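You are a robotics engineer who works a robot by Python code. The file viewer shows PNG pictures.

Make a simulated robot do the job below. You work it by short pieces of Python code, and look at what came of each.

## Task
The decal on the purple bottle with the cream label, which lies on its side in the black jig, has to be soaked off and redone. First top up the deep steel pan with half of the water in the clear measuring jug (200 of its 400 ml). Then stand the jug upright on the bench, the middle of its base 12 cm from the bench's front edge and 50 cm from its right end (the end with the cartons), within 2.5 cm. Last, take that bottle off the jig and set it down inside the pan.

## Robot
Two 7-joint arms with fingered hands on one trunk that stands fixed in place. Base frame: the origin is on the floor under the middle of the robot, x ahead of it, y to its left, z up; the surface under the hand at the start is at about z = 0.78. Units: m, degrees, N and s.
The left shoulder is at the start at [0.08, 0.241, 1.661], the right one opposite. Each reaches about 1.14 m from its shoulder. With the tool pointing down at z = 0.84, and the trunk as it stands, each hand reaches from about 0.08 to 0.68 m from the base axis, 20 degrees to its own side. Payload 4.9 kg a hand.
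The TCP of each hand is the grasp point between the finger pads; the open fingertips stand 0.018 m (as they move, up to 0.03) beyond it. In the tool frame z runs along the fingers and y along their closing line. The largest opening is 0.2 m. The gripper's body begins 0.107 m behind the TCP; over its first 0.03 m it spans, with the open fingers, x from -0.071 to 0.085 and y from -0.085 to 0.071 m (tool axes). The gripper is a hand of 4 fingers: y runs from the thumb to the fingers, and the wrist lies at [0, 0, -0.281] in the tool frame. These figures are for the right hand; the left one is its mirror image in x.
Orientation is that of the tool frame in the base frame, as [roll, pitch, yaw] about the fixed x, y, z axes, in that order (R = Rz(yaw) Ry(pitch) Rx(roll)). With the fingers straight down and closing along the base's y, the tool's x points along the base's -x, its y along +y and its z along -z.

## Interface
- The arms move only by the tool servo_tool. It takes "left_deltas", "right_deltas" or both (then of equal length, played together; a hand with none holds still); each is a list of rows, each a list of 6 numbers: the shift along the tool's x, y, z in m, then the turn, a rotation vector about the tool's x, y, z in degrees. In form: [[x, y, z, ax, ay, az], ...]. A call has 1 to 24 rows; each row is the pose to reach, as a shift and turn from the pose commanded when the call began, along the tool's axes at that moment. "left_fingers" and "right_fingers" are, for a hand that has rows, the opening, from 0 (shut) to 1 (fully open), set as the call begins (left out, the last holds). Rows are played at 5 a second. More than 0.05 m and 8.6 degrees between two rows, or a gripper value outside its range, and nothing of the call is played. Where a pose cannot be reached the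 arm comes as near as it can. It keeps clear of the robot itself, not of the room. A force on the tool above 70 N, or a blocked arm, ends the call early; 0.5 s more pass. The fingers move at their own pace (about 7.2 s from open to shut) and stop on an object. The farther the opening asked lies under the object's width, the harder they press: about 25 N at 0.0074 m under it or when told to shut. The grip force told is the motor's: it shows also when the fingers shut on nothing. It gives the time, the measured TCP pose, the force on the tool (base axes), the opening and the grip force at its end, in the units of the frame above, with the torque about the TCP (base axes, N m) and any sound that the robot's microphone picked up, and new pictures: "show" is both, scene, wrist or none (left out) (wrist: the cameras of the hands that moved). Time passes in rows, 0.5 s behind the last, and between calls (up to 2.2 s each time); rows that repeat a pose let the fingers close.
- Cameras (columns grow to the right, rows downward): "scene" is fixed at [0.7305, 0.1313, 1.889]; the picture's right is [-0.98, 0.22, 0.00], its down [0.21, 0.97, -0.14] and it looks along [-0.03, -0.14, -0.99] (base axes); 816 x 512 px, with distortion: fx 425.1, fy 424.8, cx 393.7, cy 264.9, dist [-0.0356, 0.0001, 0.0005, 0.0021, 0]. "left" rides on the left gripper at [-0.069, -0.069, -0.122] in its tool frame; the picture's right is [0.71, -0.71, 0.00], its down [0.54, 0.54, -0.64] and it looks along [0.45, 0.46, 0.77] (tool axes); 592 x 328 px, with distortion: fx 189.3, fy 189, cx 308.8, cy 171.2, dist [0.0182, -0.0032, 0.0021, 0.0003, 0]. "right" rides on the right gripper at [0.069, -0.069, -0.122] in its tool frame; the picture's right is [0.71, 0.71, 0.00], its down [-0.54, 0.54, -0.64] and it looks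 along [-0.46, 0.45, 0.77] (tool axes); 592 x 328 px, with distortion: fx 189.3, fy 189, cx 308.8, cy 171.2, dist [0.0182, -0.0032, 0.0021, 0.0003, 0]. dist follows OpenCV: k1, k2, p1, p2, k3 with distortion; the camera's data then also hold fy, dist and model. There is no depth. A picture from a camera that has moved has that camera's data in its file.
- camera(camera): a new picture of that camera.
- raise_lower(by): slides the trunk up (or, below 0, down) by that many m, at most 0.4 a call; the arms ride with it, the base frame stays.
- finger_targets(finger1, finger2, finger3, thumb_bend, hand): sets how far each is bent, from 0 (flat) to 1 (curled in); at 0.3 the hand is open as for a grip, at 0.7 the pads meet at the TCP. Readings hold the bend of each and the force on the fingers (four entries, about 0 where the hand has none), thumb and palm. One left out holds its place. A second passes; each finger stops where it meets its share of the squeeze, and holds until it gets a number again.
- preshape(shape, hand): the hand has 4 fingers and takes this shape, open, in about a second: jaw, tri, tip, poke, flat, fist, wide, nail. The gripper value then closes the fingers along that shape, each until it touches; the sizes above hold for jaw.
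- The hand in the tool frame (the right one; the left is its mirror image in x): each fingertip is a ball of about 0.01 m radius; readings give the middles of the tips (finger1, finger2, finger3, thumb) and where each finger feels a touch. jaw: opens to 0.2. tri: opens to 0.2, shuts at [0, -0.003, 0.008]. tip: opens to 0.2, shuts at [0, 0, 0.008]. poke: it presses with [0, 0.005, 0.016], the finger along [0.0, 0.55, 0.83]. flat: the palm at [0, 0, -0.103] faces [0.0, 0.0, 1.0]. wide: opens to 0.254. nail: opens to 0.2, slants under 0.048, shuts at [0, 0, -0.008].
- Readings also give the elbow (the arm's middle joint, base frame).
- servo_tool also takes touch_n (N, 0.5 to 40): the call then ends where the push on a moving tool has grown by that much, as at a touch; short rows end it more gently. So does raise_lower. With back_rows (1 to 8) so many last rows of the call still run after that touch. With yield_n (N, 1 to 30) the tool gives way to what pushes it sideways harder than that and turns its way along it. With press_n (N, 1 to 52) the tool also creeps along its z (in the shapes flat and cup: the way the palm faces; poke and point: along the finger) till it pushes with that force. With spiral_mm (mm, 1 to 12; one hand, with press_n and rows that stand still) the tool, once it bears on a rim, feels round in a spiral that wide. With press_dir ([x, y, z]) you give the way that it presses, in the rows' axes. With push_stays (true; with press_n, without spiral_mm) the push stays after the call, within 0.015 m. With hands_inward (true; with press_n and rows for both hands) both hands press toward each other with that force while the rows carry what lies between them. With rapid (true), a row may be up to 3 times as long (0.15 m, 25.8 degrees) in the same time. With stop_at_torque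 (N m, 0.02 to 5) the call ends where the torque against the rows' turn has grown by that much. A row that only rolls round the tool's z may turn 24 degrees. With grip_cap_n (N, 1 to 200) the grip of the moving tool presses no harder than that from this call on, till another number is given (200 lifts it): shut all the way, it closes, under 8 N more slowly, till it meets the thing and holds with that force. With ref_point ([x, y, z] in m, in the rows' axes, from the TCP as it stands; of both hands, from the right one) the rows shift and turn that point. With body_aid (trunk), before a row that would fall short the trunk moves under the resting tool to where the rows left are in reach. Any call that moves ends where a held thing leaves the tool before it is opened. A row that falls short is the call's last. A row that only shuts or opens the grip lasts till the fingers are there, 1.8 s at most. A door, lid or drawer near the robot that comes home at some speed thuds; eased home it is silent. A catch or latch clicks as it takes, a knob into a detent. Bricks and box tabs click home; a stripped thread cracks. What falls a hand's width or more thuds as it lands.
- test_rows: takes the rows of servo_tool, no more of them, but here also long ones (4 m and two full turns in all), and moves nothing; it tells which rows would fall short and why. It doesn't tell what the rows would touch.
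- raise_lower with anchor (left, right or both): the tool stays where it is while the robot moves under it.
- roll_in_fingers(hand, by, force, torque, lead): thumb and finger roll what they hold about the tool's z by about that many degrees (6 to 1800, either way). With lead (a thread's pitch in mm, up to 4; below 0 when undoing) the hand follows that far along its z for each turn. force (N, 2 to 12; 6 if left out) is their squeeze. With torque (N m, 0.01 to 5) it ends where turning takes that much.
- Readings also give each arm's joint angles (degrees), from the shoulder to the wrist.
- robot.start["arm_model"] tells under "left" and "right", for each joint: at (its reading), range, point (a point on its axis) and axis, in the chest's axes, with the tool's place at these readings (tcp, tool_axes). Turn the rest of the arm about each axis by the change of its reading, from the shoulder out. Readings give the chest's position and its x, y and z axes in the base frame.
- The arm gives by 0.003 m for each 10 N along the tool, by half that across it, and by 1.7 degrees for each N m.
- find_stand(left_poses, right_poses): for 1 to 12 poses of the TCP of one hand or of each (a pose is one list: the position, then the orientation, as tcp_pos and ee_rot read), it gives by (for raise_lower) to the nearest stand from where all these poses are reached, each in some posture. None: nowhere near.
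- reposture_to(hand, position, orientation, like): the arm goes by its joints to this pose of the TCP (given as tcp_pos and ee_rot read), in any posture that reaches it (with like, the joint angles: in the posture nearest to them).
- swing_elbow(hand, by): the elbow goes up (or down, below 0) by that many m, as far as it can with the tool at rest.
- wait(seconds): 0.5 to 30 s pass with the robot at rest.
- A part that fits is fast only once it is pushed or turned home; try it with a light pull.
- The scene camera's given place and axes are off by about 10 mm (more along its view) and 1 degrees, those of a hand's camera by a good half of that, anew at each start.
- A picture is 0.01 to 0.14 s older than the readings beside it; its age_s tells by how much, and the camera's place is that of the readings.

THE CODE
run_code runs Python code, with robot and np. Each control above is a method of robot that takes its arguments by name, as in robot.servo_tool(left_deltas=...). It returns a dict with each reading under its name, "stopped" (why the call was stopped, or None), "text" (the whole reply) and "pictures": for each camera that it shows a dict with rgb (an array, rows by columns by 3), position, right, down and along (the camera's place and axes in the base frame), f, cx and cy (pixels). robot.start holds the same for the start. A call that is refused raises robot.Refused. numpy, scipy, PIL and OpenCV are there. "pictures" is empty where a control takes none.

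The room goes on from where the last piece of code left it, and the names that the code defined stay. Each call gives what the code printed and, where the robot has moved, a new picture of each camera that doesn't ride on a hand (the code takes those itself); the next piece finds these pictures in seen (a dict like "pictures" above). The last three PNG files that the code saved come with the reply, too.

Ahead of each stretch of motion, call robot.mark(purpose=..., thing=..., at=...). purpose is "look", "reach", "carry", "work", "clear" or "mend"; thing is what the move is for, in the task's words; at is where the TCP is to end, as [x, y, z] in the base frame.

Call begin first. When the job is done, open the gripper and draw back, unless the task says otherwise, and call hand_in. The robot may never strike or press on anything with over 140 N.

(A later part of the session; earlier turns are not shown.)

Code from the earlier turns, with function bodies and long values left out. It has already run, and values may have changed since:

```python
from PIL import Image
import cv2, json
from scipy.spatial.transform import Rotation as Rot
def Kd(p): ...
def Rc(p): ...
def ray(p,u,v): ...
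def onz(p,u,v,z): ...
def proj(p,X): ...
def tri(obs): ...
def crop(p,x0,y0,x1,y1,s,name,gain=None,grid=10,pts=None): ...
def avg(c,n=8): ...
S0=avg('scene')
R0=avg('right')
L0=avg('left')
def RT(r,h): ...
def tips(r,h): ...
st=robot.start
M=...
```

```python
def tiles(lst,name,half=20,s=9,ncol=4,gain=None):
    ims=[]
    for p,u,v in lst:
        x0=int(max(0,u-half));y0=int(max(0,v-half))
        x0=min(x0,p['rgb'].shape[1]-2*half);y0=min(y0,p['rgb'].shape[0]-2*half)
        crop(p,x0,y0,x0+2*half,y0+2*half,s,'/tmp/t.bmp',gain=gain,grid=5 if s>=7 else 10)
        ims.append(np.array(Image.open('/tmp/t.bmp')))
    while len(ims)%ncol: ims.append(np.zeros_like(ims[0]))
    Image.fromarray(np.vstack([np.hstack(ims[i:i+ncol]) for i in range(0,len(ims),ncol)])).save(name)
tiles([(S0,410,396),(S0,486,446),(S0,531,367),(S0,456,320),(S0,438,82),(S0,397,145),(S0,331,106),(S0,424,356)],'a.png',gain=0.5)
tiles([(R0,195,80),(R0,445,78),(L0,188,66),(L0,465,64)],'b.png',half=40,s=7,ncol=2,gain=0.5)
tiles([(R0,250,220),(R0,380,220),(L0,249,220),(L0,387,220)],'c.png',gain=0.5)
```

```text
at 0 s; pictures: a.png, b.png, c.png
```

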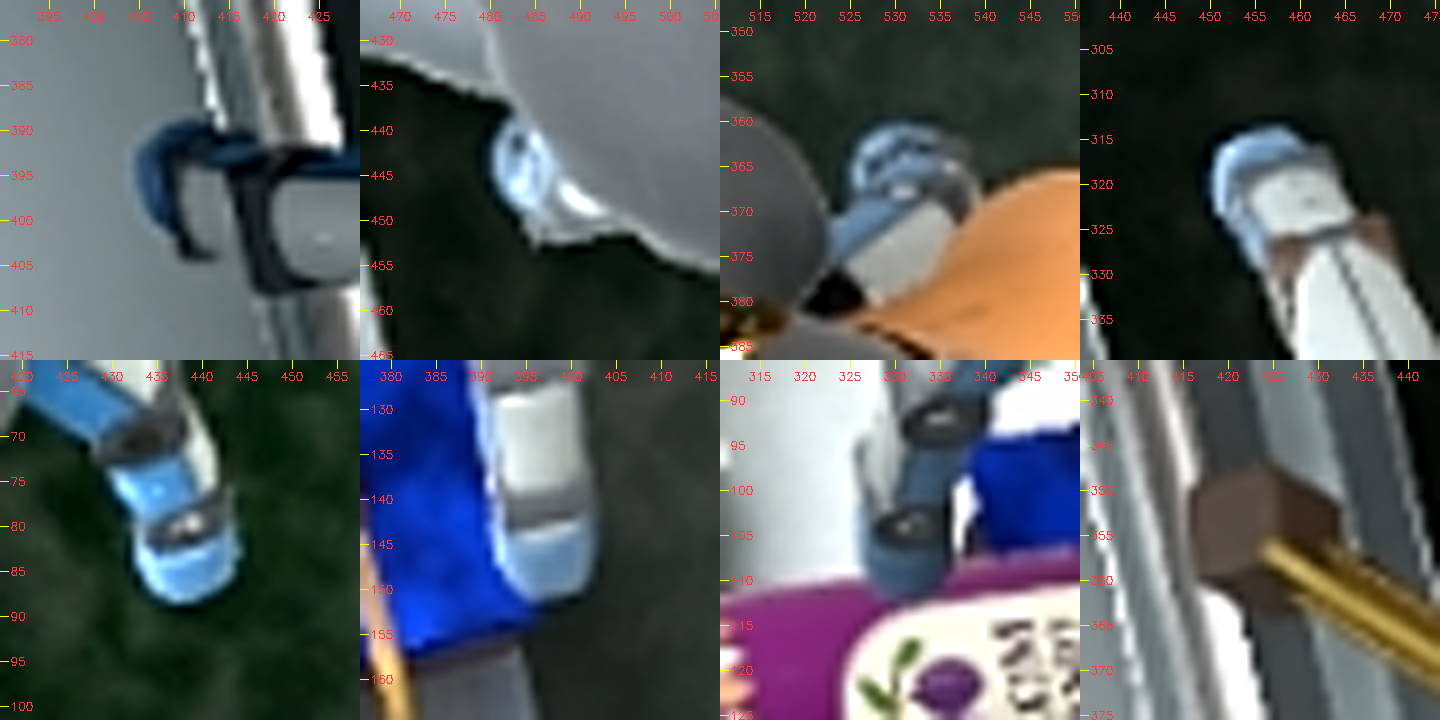

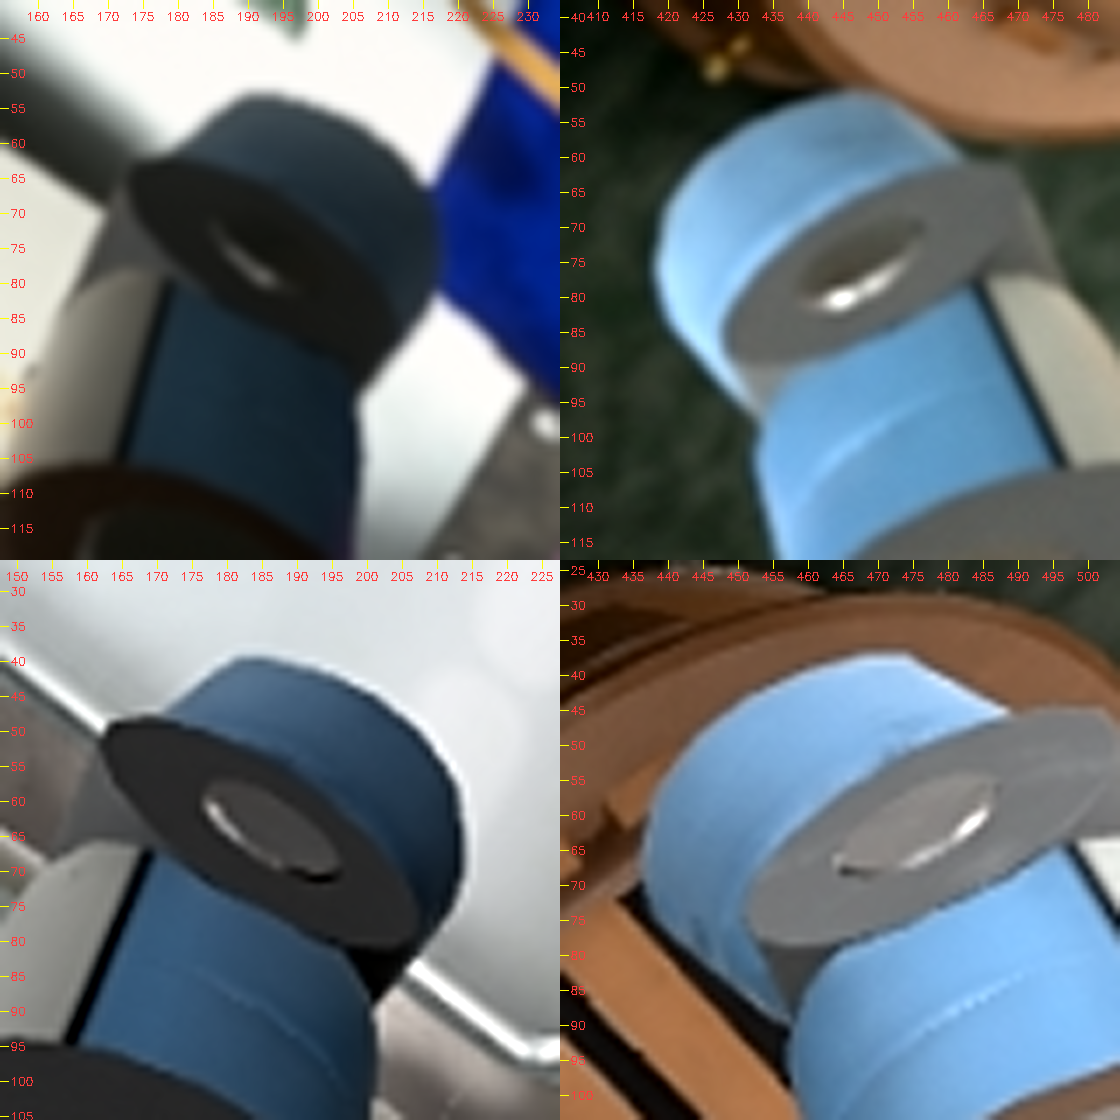

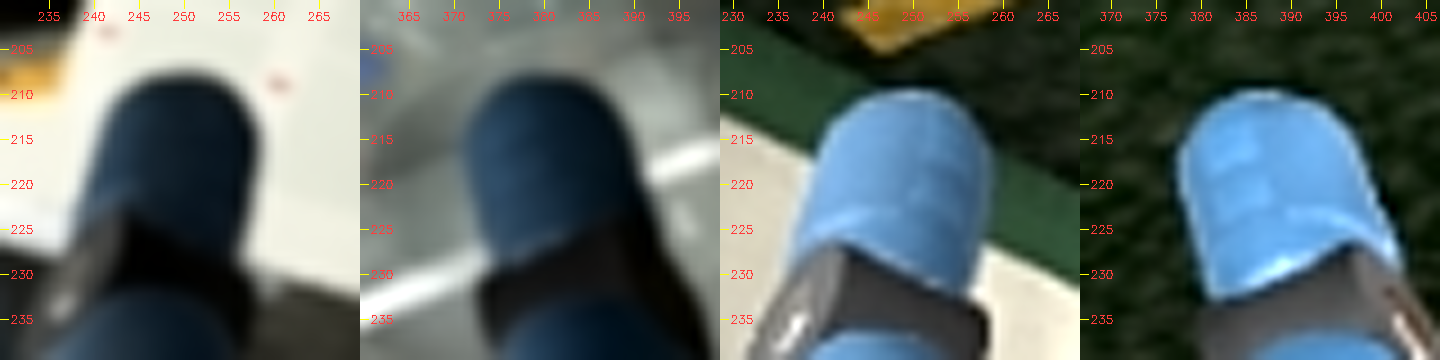

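```python
from scipy.optimize import least_squares
S0['cam']='scene';R0['cam']='right';L0['cam']='left'
CAL={c:np.zeros(6) for c in ('scene','left','right')}
def cal(p,C=None):
    C=CAL if C is None else C
    d=C[p['cam']]; R=Rc(p); q=dict(p)
    q['position']=np.array(p['position'])+R@d[:3]
    R2=R@Rot.from_rotvec(d[3:]).as_matrix()
    q['right'],q['down'],q['along']=R2.T
    return q
tl,tr=tips(st,'left'),tips(st,'right')
KN=[(S0,tl[0],(410.3,395),.7),(S0,tl[1],(485.7,443.5),.8),(S0,tl[2],(530.7,366),.7),(S0,tl[3],(455.7,319.3),.7),
(S0,tr[0],(438,83.5),.7),(S0,tr[1],(397,146),.7),(S0,tr[2],(331,107),.7),
(R0,tr[0],(437,70),3),(R0,tr[1],(380.3,216.5),1),(R0,tr[2],(249.3,216.5),1),(R0,tr[3],(199,71),3),
(L0,tl[0],(193,59),3),(L0,tl[1],(249,218.8),1),(L0,tl[2],(387,218.8),1),(L0,tl[3],(459,58),3)]
M['reddot']=((292.5,197.6),(267.7,192.5)); M['reddot2']=((266.4,214.8),(260.5,209)); M['reddot3']=((255.2,197.2),(241.5,203))
FE={k:[(S0,*a),(R0,*b)] for k,(a,b) in M.items() if k not in('band_end','band_end2','seam_in','label_c2')}
FE['basepin1']=[(S0,494.5,243),(R0,412.5,12),(L0,420,35.5)]
FE['basepin2']=[(S0,504,283.7),(R0,428.5,47),(L0,386,66)]
def BA(verbose=True):
    names=list(FE); X0=[tri([(cal(p),u,v) for p,u,v in FE[k]])[0] for k in names]
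    cams=list(CAL)
    def res(x,split=False):
        C={c:x[6*i:6*i+6] for i,c in enumerate(cams)}; out=[]; lab=[]
        for c in cams:
            sg=np.array([.01,.01,.015]+[np.radians(1)]*3)*(1 if c=='scene' else .6); out.append(C[c]/sg); lab.append(c)
        cache={}
        def cc(p):
            if id(p) not in cache: cache[id(p)]=cal(p,C)
            return cache[id(p)]
        for p,X,uv,s in KN: out.append((proj(cc(p),X)[0]-uv)/s); lab.append('kn '+p['cam'])
        for j,k in enumerate(names):
            X=x[18+3*j:21+3*j]
            out.append(np.concatenate([(proj(cc(p),X)[0]-[u,v])/0.7 for p,u,v in FE[k]])); lab.append(k+str(X.round(4)))
        return (lab,out) if split else np.concatenate(out)
    x0=np.concatenate([CAL[c] for c in cams]+X0)
    s=least_squares(res,x0,loss='soft_l1',f_scale=2.0,x_scale=0.01)
    for i,c in enumerate(cams): CAL[c]=s.x[6*i:6*i+6]; print(c,(CAL[c][:3]*1000).round(1),np.degrees(CAL[c][3:]).round(2))
    if verbose:
        for l,o in zip(*res(s.x,True)): print(l,o.round(1))
    return {k:s.x[18+3*j:21+3*j] for j,k in enumerate(names)}
PT=BA()
tiles([(S0,495,243),(S0,504,284),(R0,412,14),(R0,428,47),(L0,420,35),(L0,386,66),(S0,345,317),(R0,355,210)],'a.png',gain=0.5)
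```

```text
scene [ 0.3  6.8 23.2] [-0.59 -0.84  0.48]
left [-7.9 -3.4  0.5] [-0.21 -0.16  0.07]
right [ -4.3  -2.3 -11.9] [ 0.16 -0.62  0.04]
scene [ 0.   0.7  1.5 -0.6 -0.8  0.5]
left [-1.3 -0.6  0.1 -0.4 -0.3  0.1]
right [-0.7 -0.4 -1.3  0.3 -1.   0.1]
kn scene [ 0.3 -0. ]
kn scene [ 0.1 -0.5]
kn scene [-0.7  0.5]
kn scene [0.2 1.6]
kn scene [-1.  -0.7]
kn scene [-0.3 -1.9]
kn scene [ 1.3 -0. ]
kn right [-0.4  0.1]
kn right [0.2 0. ]
kn right [ 0.4 -0.2]
kn right [0.2 0. ]
kn left [-0.3  0.6]
kn left [-0.8 -0.1]
kn left [ 0.9 -0.9]
kn left [-0.2  0.5]
seam_edge[0.6527 0.0777 0.7824] [-0.2  0.   0.2 -0.1]
paper_c1[ 0.8632 -0.1676  0.8644] [-0.2 -0.1  0.2 -0.1]
paper_c2[ 1.0553 -0.0917  0.8668] [ 0.2  0.1 -0.2  0.1]
cloth_c[ 0.6486 -0.2698  0.8577] [-0.6 -0.1  0.4 -0.2]
cloth_c2[ 0.7541 -0.2684  0.8632] [ 0.1  0.  -0.   0. ]
label_c1[ 0.7196 -0.3601  0.9418] [-0.4 -0.2  0.2 -0.1]
plum1[ 0.7727 -0.3343  0.9571] [ 0.5  0.3 -0.4  0.1]
plum2[ 0.7715 -0.3202  0.9511] [ 0.4  0.3 -0.3  0.1]
knob[0.9041 0.0861 0.8034] [-0. -0.  0. -0.]
reddot[ 0.9216 -0.2154  0.861 ] [ 0.1  0.1 -0.1  0. ]
reddot2[ 0.993  -0.1882  0.859 ] [ 0.2  0.1 -0.2  0.1]
reddot3[ 1.013  -0.2395  0.8557] [ 0.3  0.2 -0.4  0.1]
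basepin1[ 0.2876 -0.0861  0.1536] [-0.4 -0.1 -0.3  0.   0.3  0.8]
basepin2[0.2922 0.0847 0.1553] [-0.   0.2  0.4 -0.1 -0.2 -0.5]
at 0 s; pictures: a.png
```

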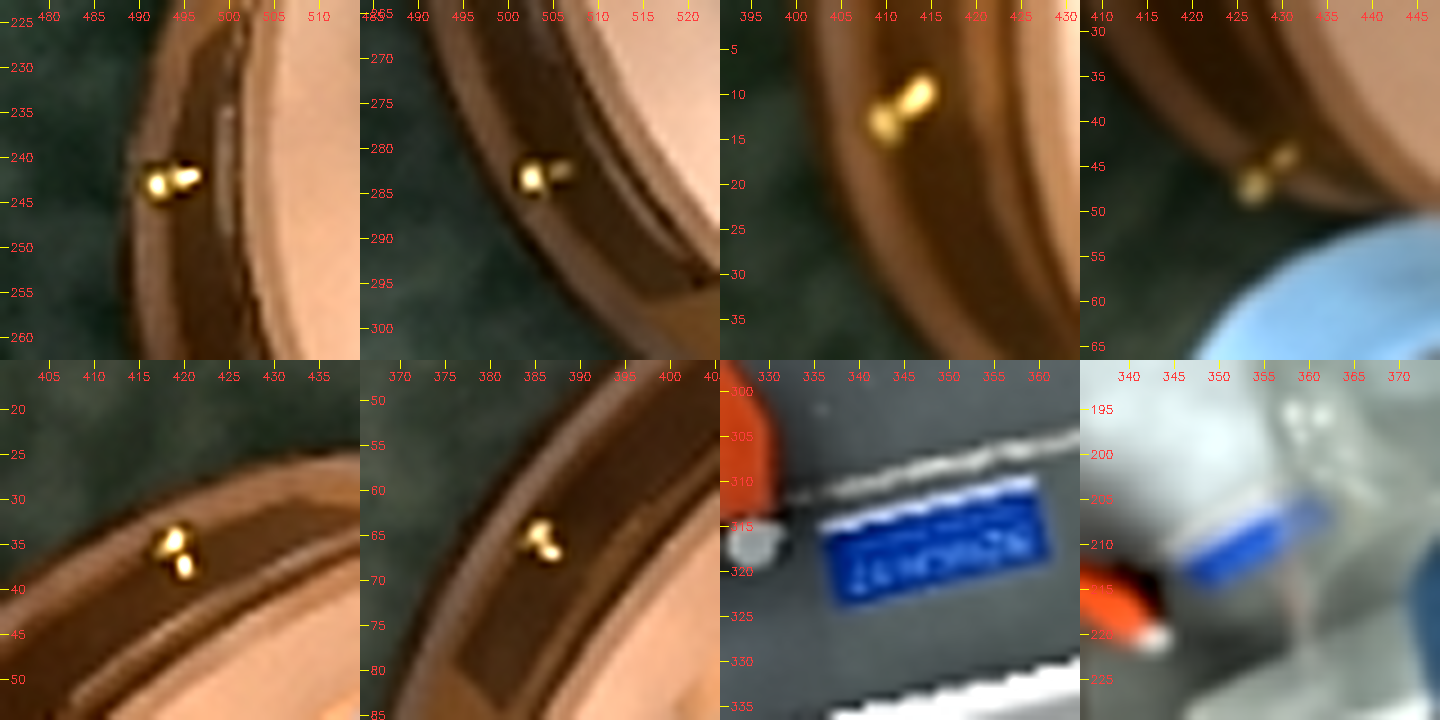

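```python
def ortho(p,z,xr,yr,res,name,gain=None,step=0.05):
    q=cal(p)
    xs=np.arange(xr[1],xr[0],-res); ys=np.arange(yr[1],yr[0],-res)
    G=np.stack(np.meshgrid(xs,ys,indexing='ij'),-1).reshape(-1,2); G=np.c_[G,np.full(len(G),z)]
    Xc=(G-q['position'])@Rc(q); K,d=Kd(q); x=Xc[:,0]/Xc[:,2]; y=Xc[:,1]/Xc[:,2]; r2=x*x+y*y
    f=1+d[0]*r2+d[1]*r2*r2
    u=K[0,0]*(x*f+2*d[2]*x*y+d[3]*(r2+2*x*x))+K[0,2]; v=K[1,1]*(y*f+d[2]*(r2+2*y*y)+2*d[3]*x*y)+K[1,2]
    u[(Xc[:,2]<0.01)|(r2>5)]=-10
    a=cv2.remap(p['rgb'].astype(np.float32),u.reshape(len(xs),-1).astype(np.float32),v.reshape(len(xs),-1).astype(np.float32),cv2.INTER_CUBIC)
    if gain:
        lo,hi=np.percentile(a,[gain,100-gain]); a=(a-lo)/(hi-lo)*255
    a=a.clip(0,255).astype(np.uint8).copy()
    for x in np.arange(np.ceil(xr[0]/step)*step,xr[1],step):
        Y=int((xr[1]-x)/res); cv2.putText(a,'%.2f'%x,(2,Y+4),0,.4,(255,0,0),1)
        for y in np.arange(np.ceil(yr[0]/step)*step,yr[1],step):
            X=int((yr[1]-y)/res); cv2.circle(a,(X,Y),1,(255,0,0),-1); cv2.putText(a,'%.2f'%y,(X-16,12),0,.35,(255,0,0),1)
    Image.fromarray(a).save(name)
ortho(S0,0.78,(0.55,1.4),(-0.8,0.7),0.001,'a.png')
ortho(R0,0.78,(0.55,1.4),(-0.8,0.7),0.001,'b.png')
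ortho(L0,0.78,(0.55,1.4),(-0.3,1.2),0.001,'c.png')
print(tri([(cal(S0),413,292.5),(cal(R0),393,182.5)]))
print(tri([(cal(S0),337.5,324),(cal(R0),348.5,215.3)]))
```

```text
(array([0.68839279, 0.07129179, 0.77978334]), [array([-1.9, -0. ]), array([ 1.6, -0.6])])
(array([0.88996624, 0.10707159, 0.77703587]), [array([-0.4, -0.1]), array([ 0.3, -0.1])])
at 0 s; pictures: a.png, b.png, c.png
```

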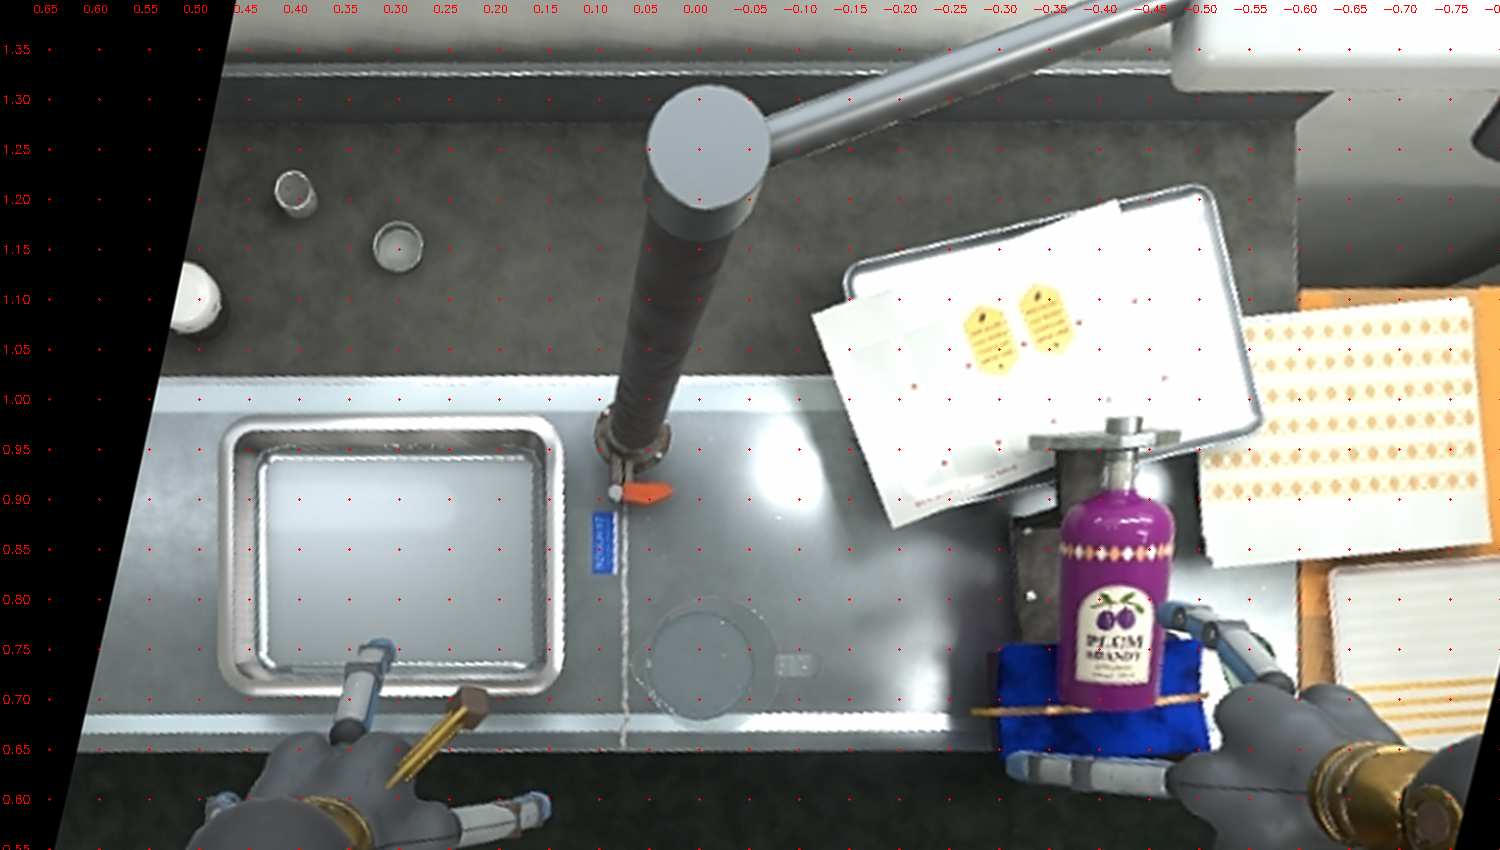

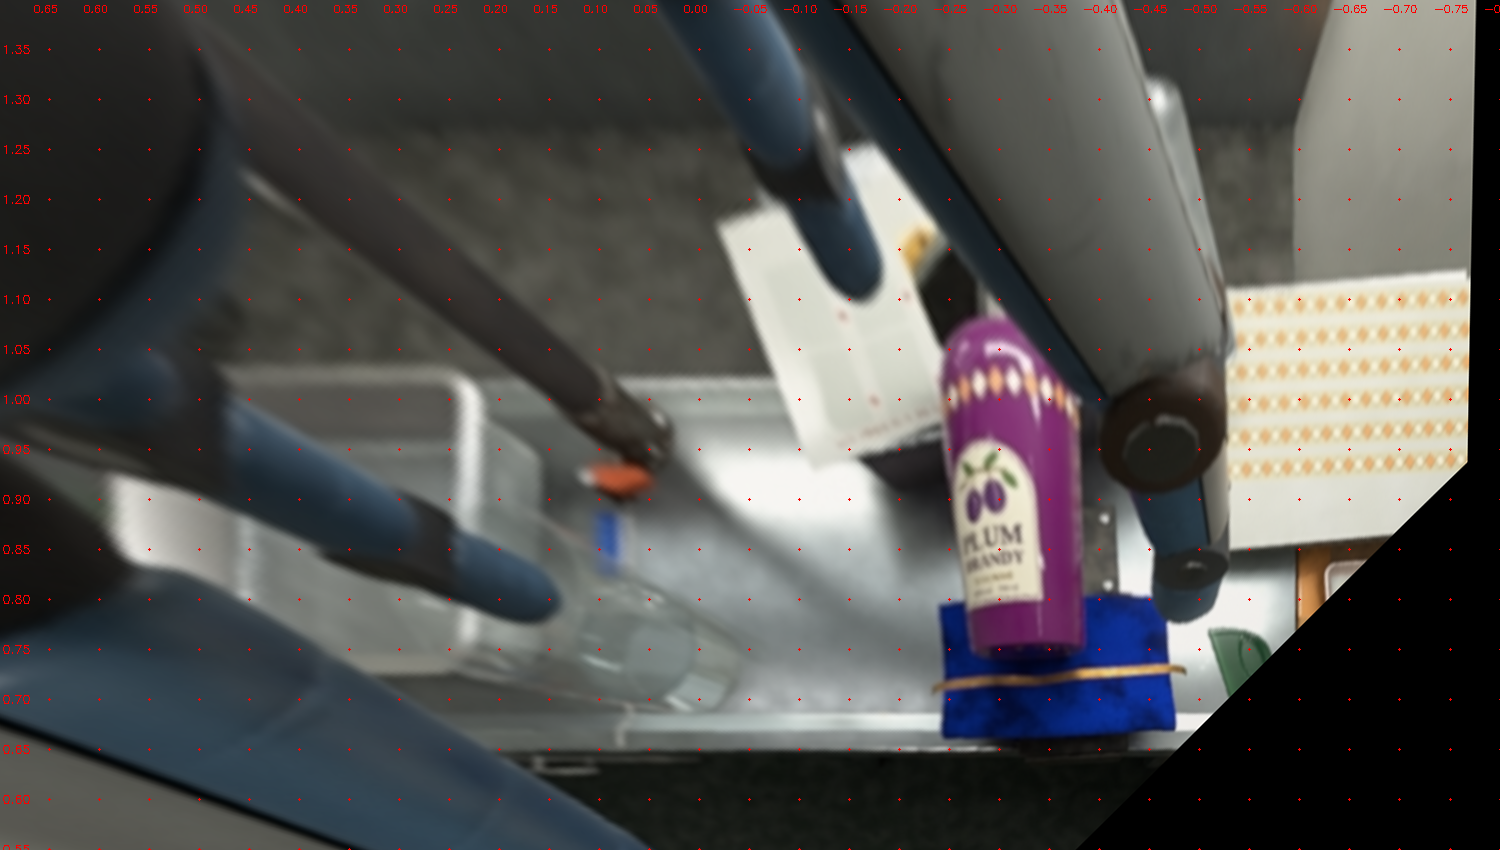

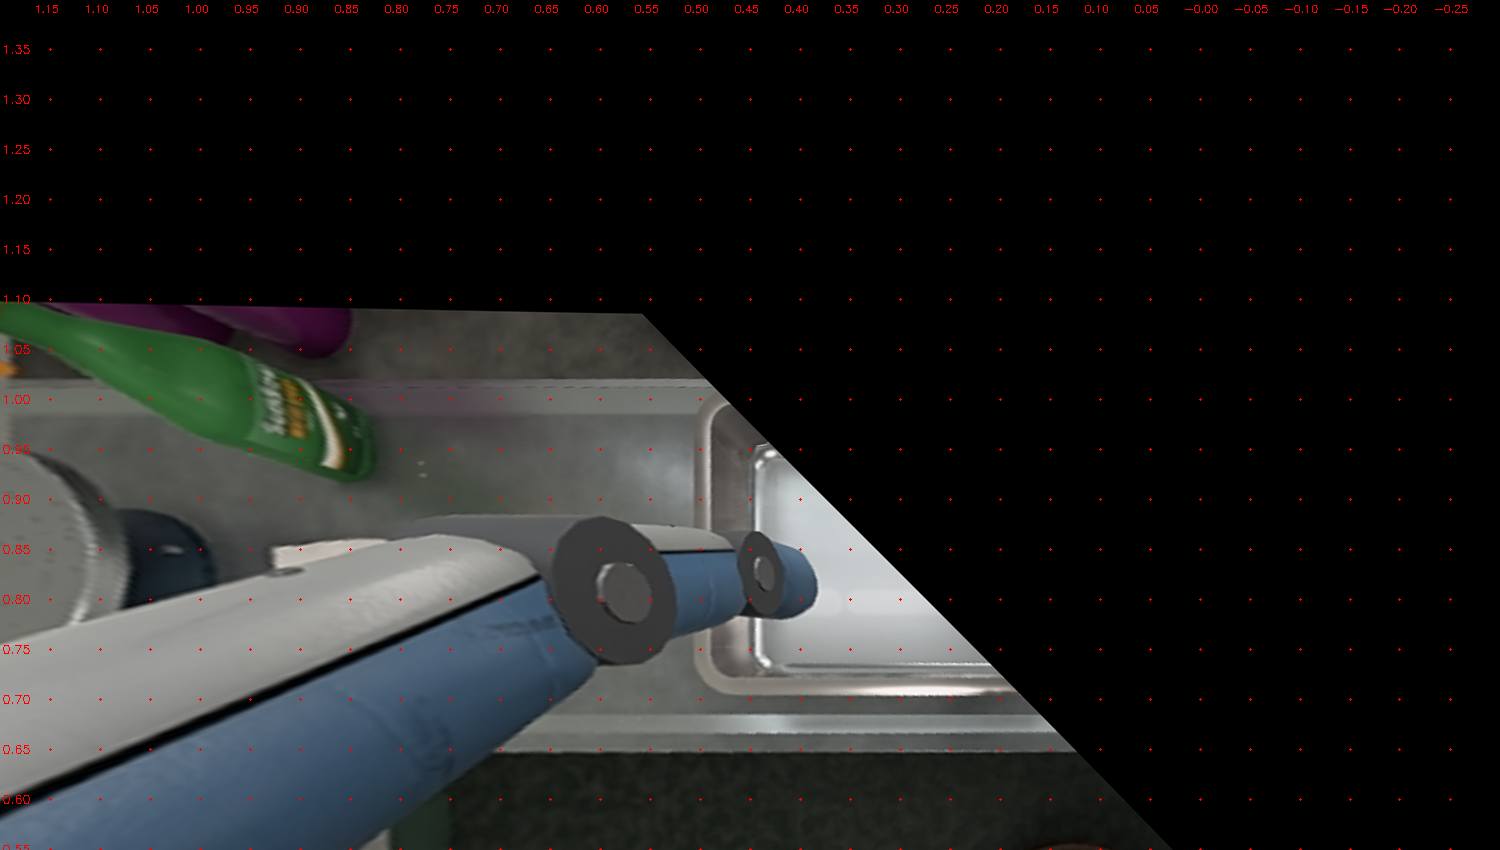

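```python
S0b=avg('scene',30);S0b['cam']='scene';R0b=avg('right',30);R0b['cam']='right'
s=cal(S0b); rr=cal(R0b)
def circ(c,r,z,n=60):
    a=np.linspace(0,2*np.pi,n,endpoint=False); return np.c_[c[0]+r*np.cos(a),c[1]+r*np.sin(a),np.full(n,z)]
def fitc(P):
    A=np.c_[2*P[:,0],2*P[:,1],np.ones(len(P))]; b=(P[:,:2]**2).sum(1); x=np.linalg.lstsq(A,b,rcond=None)[0]; return x[:2].round(4),round(float(np.sqrt(x[2]+x[0]**2+x[1]**2)),4)
rim=[(359.8,265),(360.3,270),(362,254.2),(363.8,251),(370,244.2),(389,238.7),(398,241.5),(363,277.5),(367,283),(407,277)]
wat=[(366.5,270),(387,249),(408.2,268),(387,290.3),(372,255.5),(373,285),(402,255)]
for z in (0.90,0.92,0.94): print(z,fitc(np.array([onz(s,u,v,z) for u,v in rim])),'spout',onz(s,392,296.5,z).round(4),'handle',onz(s,380.5,241.5,z).round(4),onz(s,378,227,z).round(4))
for z in (0.82,0.84): print(z,fitc(np.array([onz(s,u,v,z) for u,v in wat])))
c=(0.737,0.006)
pts=np.vstack([circ(c,0.048,0.778),circ(c,0.051,0.838),circ(c,0.057,0.925)])
crop(R0b,330,150,440,270,9,'a.png',gain=1,pts=proj(rr,pts))
crop(R0b,340,160,420,250,12,'b.png',gain=8)
def rect(c,lx,ly,z,n=25):
    t=np.linspace(-.5,.5,n); o=np.ones(n)*.5
    P=np.vstack([np.c_[t*lx,o*ly],np.c_[t*lx,-o*ly],np.c_[o*lx,t*ly],np.c_[-o*lx,t*ly]])+c; return np.c_[P,np.full(len(P),z)]
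ortho(S0b,0.843,(0.65,1.05),(-0.1,0.55),0.001,'/tmp/1.bmp');ortho(R0b,0.843,(0.65,1.05),(-0.1,0.55),0.001,'/tmp/2.bmp');ortho(L0,0.843,(0.65,1.05),(-0.1,0.55),0.001,'/tmp/3.bmp')
Image.fromarray(np.vstack([np.array(Image.open('/tmp/%d.bmp'%i)) for i in (1,2,3)])).save('c.png')
print('post',onz(s,306,315.3,0.78).round(3))
for z in (1.2,1.3,1.4): print(z,onz(s,193,311.5,z).round(3),'head',onz(s,144,148,z).round(3),onz(s,156,38,z).round(3))
```

```text
0.9 (array([0.7357, 0.0017]), 0.059) spout [0.7374 0.0776 0.9   ] handle [ 0.735  -0.0521  0.9   ] [ 0.7332 -0.0868  0.9   ]
0.92 (array([0.7356, 0.0045]), 0.0578) spout [0.7373 0.0787 0.92  ] handle [ 0.7349 -0.0482  0.92  ] [ 0.7331 -0.0822  0.92  ]
0.94 (array([0.7355, 0.0073]), 0.0566) spout [0.7371 0.0799 0.94  ] handle [ 0.7349 -0.0443  0.94  ] [ 0.7331 -0.0776  0.94  ]
0.82 (array([0.7345, 0.0051]), 0.0517)
0.84 (array([0.7344, 0.0076]), 0.0508)
post [0.963 0.068 0.78 ]
1.2 [1.048 0.048 1.2  ] head [ 1.088 -0.242  1.2  ] [ 1.041 -0.441  1.2  ]
1.3 [1.001 0.061 1.3  ] head [ 1.034 -0.185  1.3  ] [ 0.994 -0.354  1.3  ]
1.4 [0.953 0.074 1.4  ] head [ 0.981 -0.128  1.4  ] [ 0.948 -0.268  1.4  ]
at 0 s; pictures: a.png, b.png, c.png
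```

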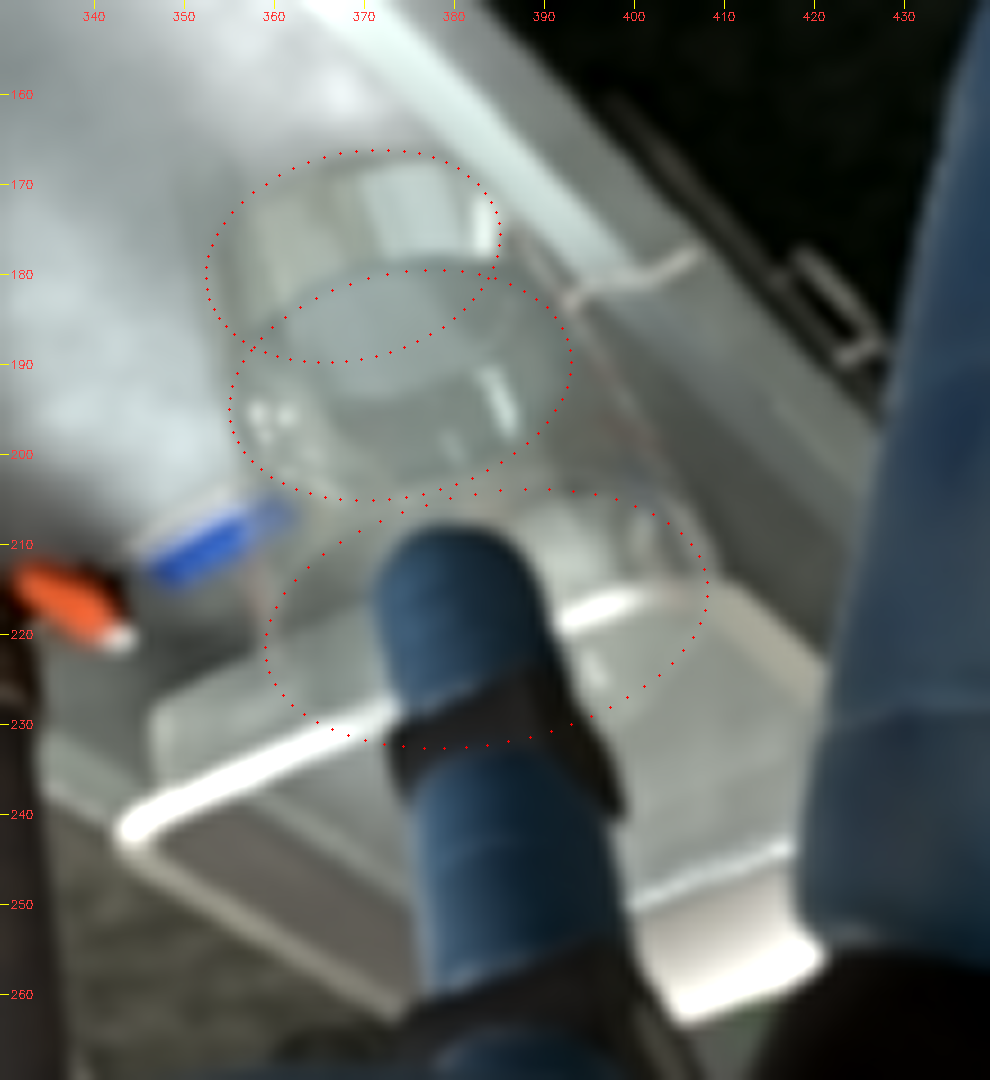

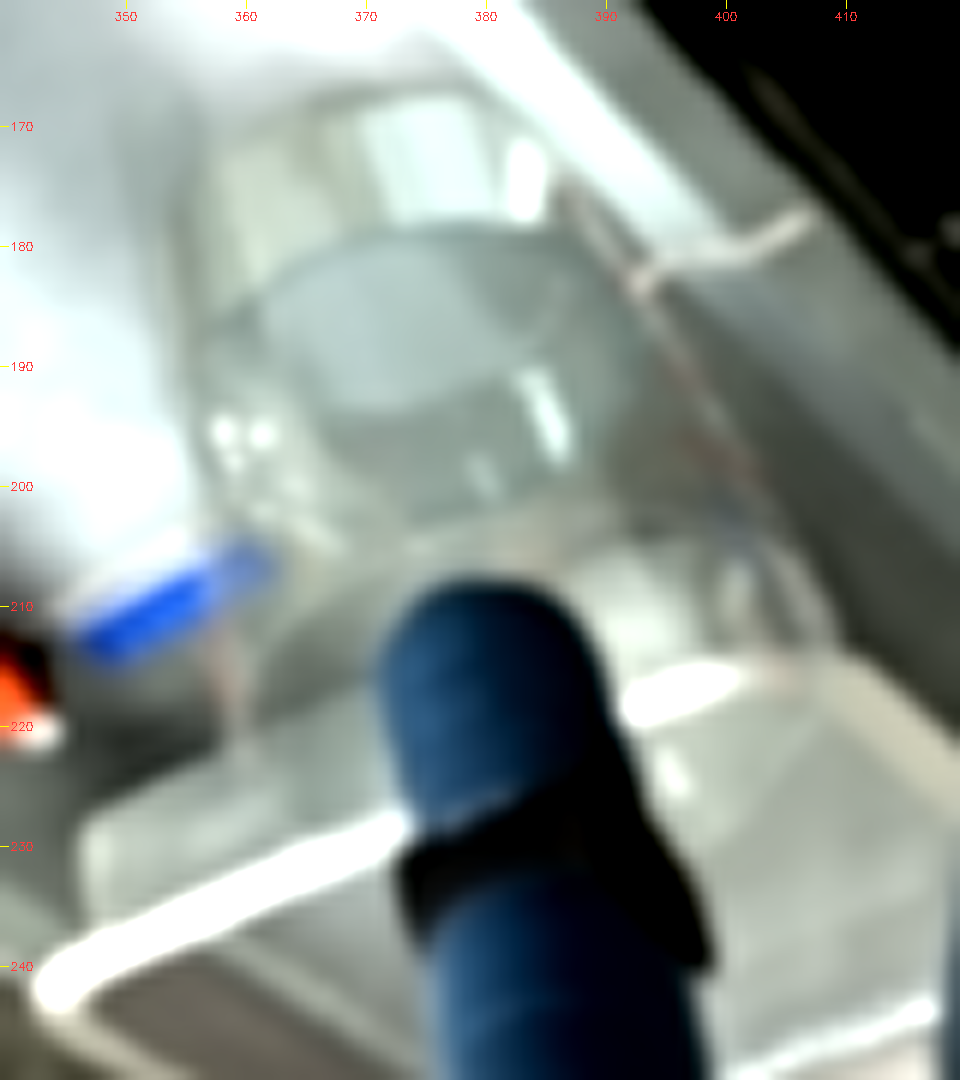

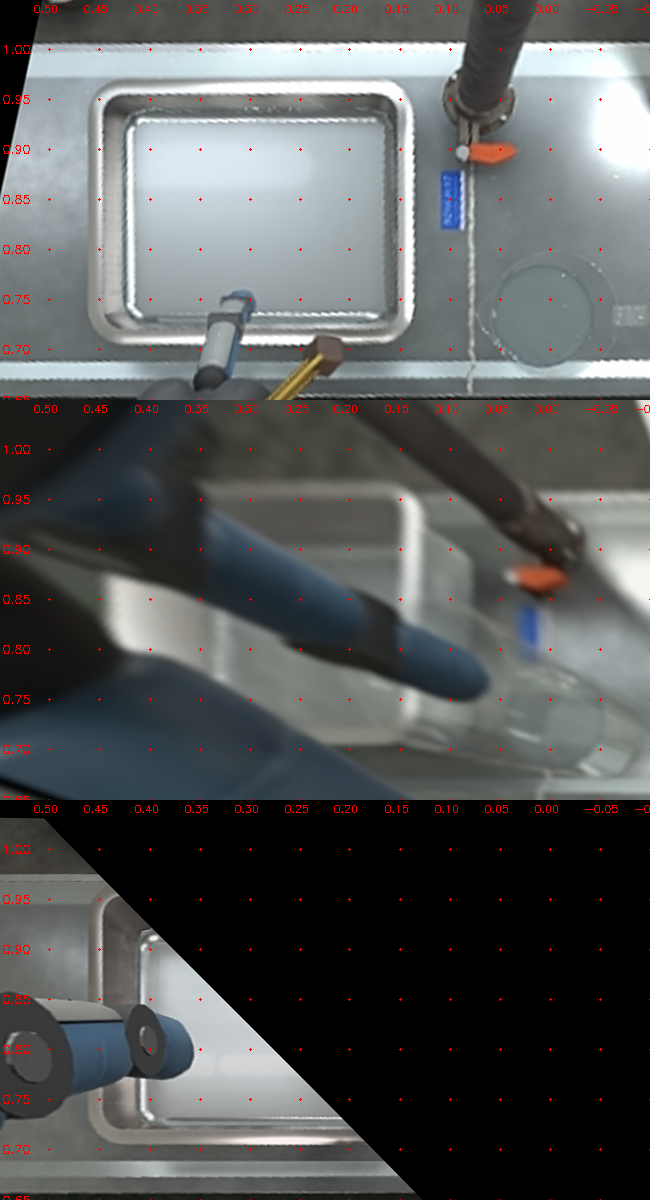

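```python
l=cal(L0); Rl,tl0=RT(st,'left')
def toolray(p,R,t,u,v): return R.T@(p['position']-t), R.T@ray(p,u,v)
for nm,(u,v),ax,val in [('f1 DIP',(186.5,64),1,-0.011),('f1 PIP',(170.5,116),1,-0.0125),('th DIP',(475.5,61.5),0,-0.011),('th PIP',(505.5,116),0,-0.0125)]:
    o,d=toolray(l,Rl,tl0,u,v); print(nm,(o+d*(val-o[ax])/d[ax]).round(4))
Rr,tr0=RT(st,'right')
for nm,(u,v) in [('f3 DIP',(331.7,104.2)),('f3 PIP',(335.3,92.2)),('f3 base',(349,69)),('f1 DIP',(438.3,79.8)),('f1 PIP',(433.7,70.3)),('f1 base',(419,54))]:
    o,d=toolray(s,Rr,tr0,u,v); print(nm,(o+d*((0.011 if 'IP' in nm else 0)-o[1])/d[1]).round(4))
crop(S0b,320,0,460,160,7,'a.png',gain=0.5)
crop(L0,200,190,460,328,5,'b.png',gain=0.5)
AM=robot.start['arm_model']
def fk(h,q,chest):
    m=AM[h]; R=np.eye(3); t=np.zeros(3); pts=[]
    for i in range(7):
        a=np.array(m['axis'][i]);a/=np.linalg.norm(a);p=np.array(m['point'][i])
        pts.append(R@p+t)
        Ri=Rot.from_rotvec(a*np.radians(q[i]-m['at'][i])).as_matrix()
        t=t+R@(p-Ri@p); R=R@Ri
    CA=np.array(st['chest axes']).T
    return CA@R@np.array(m['tool_axes']).T, CA@(R@np.array(m['tcp'])+t)+chest, np.array(pts)@CA.T+chest
def ik(h,R,t,chest,q0,w=0.0005):
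    rg=np.array(AM[h]['range']); q0=np.clip(q0,rg[:,0]+.01,rg[:,1]-.01)
    def f(q):
        R2,t2,_=fk(h,q,chest); return np.r_[t2-t,0.3*Rot.from_matrix(R2@R.T).as_rotvec(),w*np.radians(q-q0)]
    so=least_squares(f,q0,bounds=(rg[:,0],rg[:,1])); return so.x,np.linalg.norm(so.fun[:6])
ch=np.array(st['chest position'])
print(fk('left',st['left_joint angles'],ch))
```

```text
f1 DIP [-0.1042 -0.011  -0.0206]
f1 PIP [-0.0912 -0.0125 -0.0593]
th DIP [-0.011  -0.1045 -0.0215]
th PIP [-0.0125 -0.0907 -0.06  ]
f3 DIP [-0.1069  0.011  -0.0215]
f3 PIP [-0.0938  0.011  -0.0601]
f3 base [-0.06    0.     -0.1043]
f1 DIP [ 0.1051  0.011  -0.0236]
f1 PIP [ 0.0932  0.011  -0.06  ]
f1 base [ 0.0659  0.     -0.1028]
(array([[-1.00002663e+00, -1.06189983e-04,  3.22889962e-03],
       [-1.01077109e-04,  1.00000010e+00,  3.59127470e-04],
       [-3.22891652e-03,  3.58204680e-04, -1.00002665e+00]]), array([0.63012097, 0.26613456, 1.09563671]), array([[0.0814911 , 0.24035221, 1.77148085],
       [0.08154989, 0.24038521, 1.66117885],
       [0.11647751, 0.24082358, 1.53164956],
       [0.23791645, 0.24398717, 1.2402031 ],
       [0.37500432, 0.25140579, 1.25818623],
       [0.62925143, 0.26602149, 1.37634404],
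       [0.62949446, 0.26607463, 1.30634214]]))
at 0 s; pictures: a.png, b.png
```

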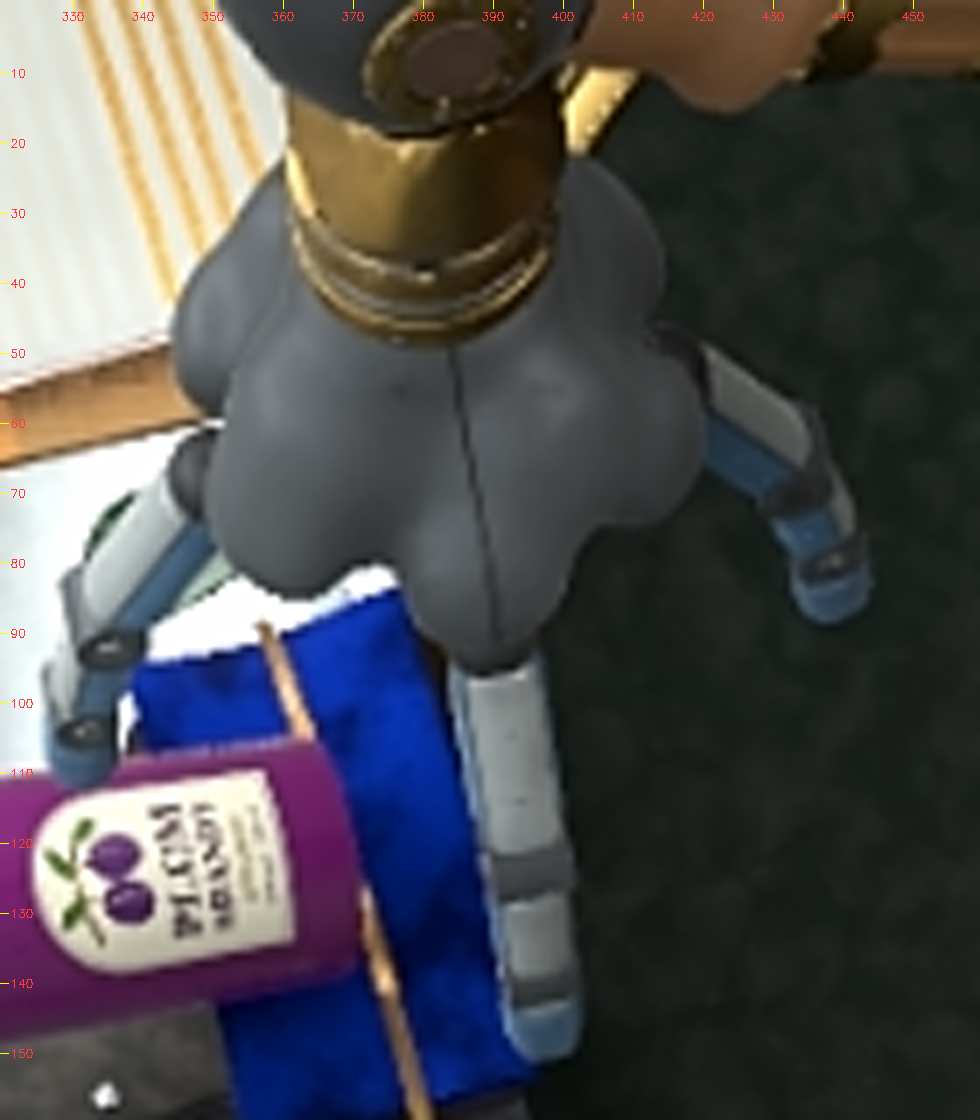

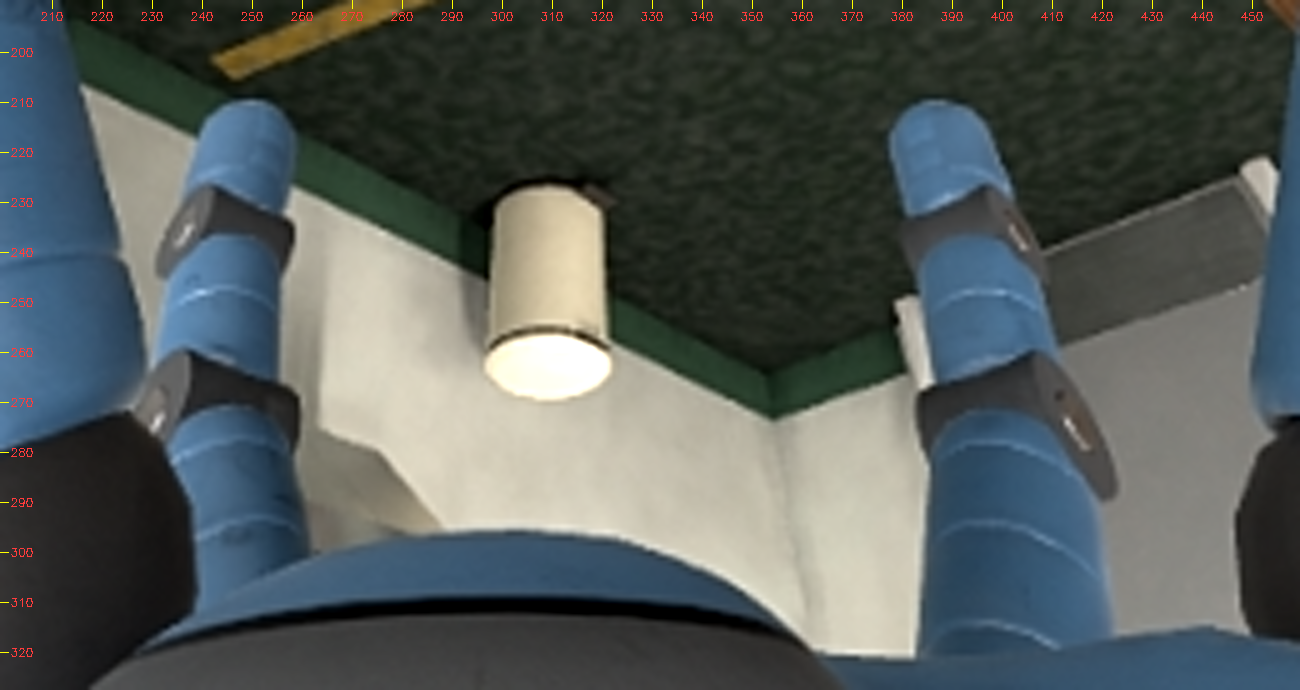

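```python
r=robot.camera(camera='left'); print(r.keys()); print(r['text'])
def Rz(a): return Rot.from_euler('z',a,degrees=True).as_matrix()
def Rx(a): return Rot.from_euler('x',a,degrees=True).as_matrix()
def Ry(a): return Rot.from_euler('y',a,degrees=True).as_matrix()
D=np.diag([-1.,1,-1])
def eul(R): return Rot.from_matrix(R).as_euler('xyz',degrees=True)
JC=np.array([0.735,0.005,0.885]); LIP=np.array([0,0.074,0.037])
def pourpose(Rg,yaw,tilt,lip):
    J=Rz(yaw)@Rx(-tilt); return J@Rg, np.array(lip)-J@LIP
for gy in (-45,45,-135):
  for yaw in (20,40):
    Rg=Rz(gy)@D; print('gy',gy,'yaw',yaw)
    q=np.array(st['left_joint angles']); 
    q,e=ik('left',Rg,np.array([.735,.005,1.093]),ch,q); print(q.round(),round(e,4))
    c2=ch-[0,0,.21]
    for R,t in [(Rg,JC),pourpose(Rg,yaw,0,(0.81,.31,1.02)),pourpose(Rg,yaw,40,(0.81,.31,1.0)),pourpose(Rg,yaw,60,(0.81,.31,.95)),pourpose(Rg,yaw,75,(0.81,.31,.92)),(Rg,np.array([.768,-.097,.885]))]:
        q,e=ik('left',R,t,c2,q); print(q.round(),round(e,4),fk('left',q,c2)[2][3].round(2))
Rg=Rz(-45)@D
print(robot.find_stand(left_poses=[list(t)+list(eul(R)) for R,t in [(Rg,JC),pourpose(Rg,30,75,(0.81,.31,.92)),(Rg,np.array([.768,-.097,.885]))]])['text'])
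for tilt in (0,10,20,30):
    R=Ry(-tilt)@Rz(45)@D
    print(tilt,robot.find_stand(right_poses=[[.81,.26,.83]+list(eul(R))])['text'])
```

```text
dict_keys(['stopped', 'text', 'taken', 'pictures'])
taken
gy -45 yaw 20
[ -15.   34.   -9.   70.    5. -104.   68.] 0.0
[ -15.   34.   -9.   70.    5. -104.   68.] 0.0 [0.36 0.16 1.1 ]
[   2.   46.   -3.   63.    2. -109.   66.] 0.0 [0.43 0.25 1.17]
[   4.   39.   15.   72.   31. -105.   58.] 0.0 [0.4  0.28 1.13]
[   6.   37.   24.   63.   46. -101.   48.] 0.0 [0.38 0.29 1.12]
[   9.   39.   30.   51.   56. -100.   38.] 0.0 [0.38 0.31 1.12]
[-23.  46.  -8.  49.   5. -95.  74.] 0.0 [0.4  0.1  1.17]
gy -45 yaw 40
[ -15.   34.   -9.   70.    5. -104.   68.] 0.0
[ -15.   34.   -9.   70.    5. -104.   68.] 0.0 [0.36 0.16 1.1 ]
[   1.   50.    0.   56.   -0. -106.   84.] 0.0 [0.45 0.25 1.19]
[  3.  35.  15.  80.  28. -95.  76.] 0.0 [0.37 0.26 1.11]
[  3.  28.  23.  78.  46. -86.  64.] 0.0 [0.33 0.27 1.08]
[  3.  26.  29.  71.  62. -82.  51.] 0.0 [0.31 0.27 1.07]
[-21.  46. -11.  49.   8. -95.  75.] 0.0 [0.41 0.1  1.17]
gy 45 yaw 20
[ -25.   34.    8.   70.   -5. -104.  152.] 0.0
[ -25.   34.    8.   70.   -5. -104.  152.] 0.0 [0.34 0.13 1.1 ]
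[  -6.   46.   12.   63.   -9. -108.  150.] 0.0 [0.43 0.21 1.17]
[  -5.   42.   32.   72.   20. -108.  142.] 0.0 [0.41 0.23 1.14]
[  -2.   41.   42.   63.   35. -105.  133.] 0.0 [0.4  0.26 1.13]
[   2.   42.   47.   51.   43. -105.  124.] 0.0 [0.4  0.28 1.14]
[-30.  46.   9.  49.  -6. -95. 158.] 0.0 [0.39 0.07 1.17]
gy 45 yaw 40
[ -25.   34.    8.   70.   -5. -104.  152.] 0.0
[ -25.   34.    8.   70.   -5. -104.  152.] 0.0 [0.34 0.13 1.1 ]
[  -6.   50.   15.   56.  -12. -105.  168.] 0.0 [0.45 0.21 1.2 ]
[ -8.  38.  32.  80.  19. -98. 159.] 0.0 [0.38 0.22 1.12]
[ -8.  32.  42.  78.  38. -90. 149.] 0.0 [0.35 0.23 1.09]
[ -8.  30.  48.  71.  53. -88. 138.] 0.0 [0.33 0.24 1.08]
[-28.  46.   5.  49.  -4. -95. 159.] 0.0 [0.39 0.08 1.17]
gy -135 yaw 20
[  -5.   36.  -26.   70.   15. -103.  -15.] 0.0
[  -5.   36.  -26.   70.   15. -103.  -15.] 0.0 [0.37 0.2  1.11]
[  10.   47.  -19.   63.   15. -108.  -17.] 0.0 [0.43 0.29 1.18]
[  14.   39.   -2.   72.   42. -101.  -26.] 0.0 [0.38 0.32 1.13]
[ 16.  36.   7.  63.  57. -96. -38.] 0.0 [0.36 0.32 1.11]
[ 17.  37.  12.  51.  67. -95. -50.] 0.0 [0.37 0.34 1.12]
[-16.  47. -24.  49.  17. -94. -11.] 0.0 [0.42 0.12 1.18]
gy -135 yaw 40
[  -5.   36.  -26.   70.   15. -103.  -15.] 0.0
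[  -5.   36.  -26.   70.   15. -103.  -15.] 0.0 [0.37 0.2  1.11]
[   8.   50.  -15.   56.   12. -105.    0.] 0.0 [0.45 0.28 1.2 ]
[ 13.  34.  -1.  80.  35. -92.  -9.] 0.0 [0.36 0.31 1.1 ]
[ 14.  27.   6.  78.  53. -81. -22.] 0.0 [0.31 0.3  1.07]
[ 14.  24.  11.  71.  69. -77. -36.] 0.0 [0.29 0.3  1.06]
[-15.  48. -27.  49.  20. -94. -10.] 0.0 [0.42 0.13 1.18]
by: -0.5
0 by: None
10 by: None
20 by: -0.5
30 by: -0.5
at 0 s; pictures: scene
```

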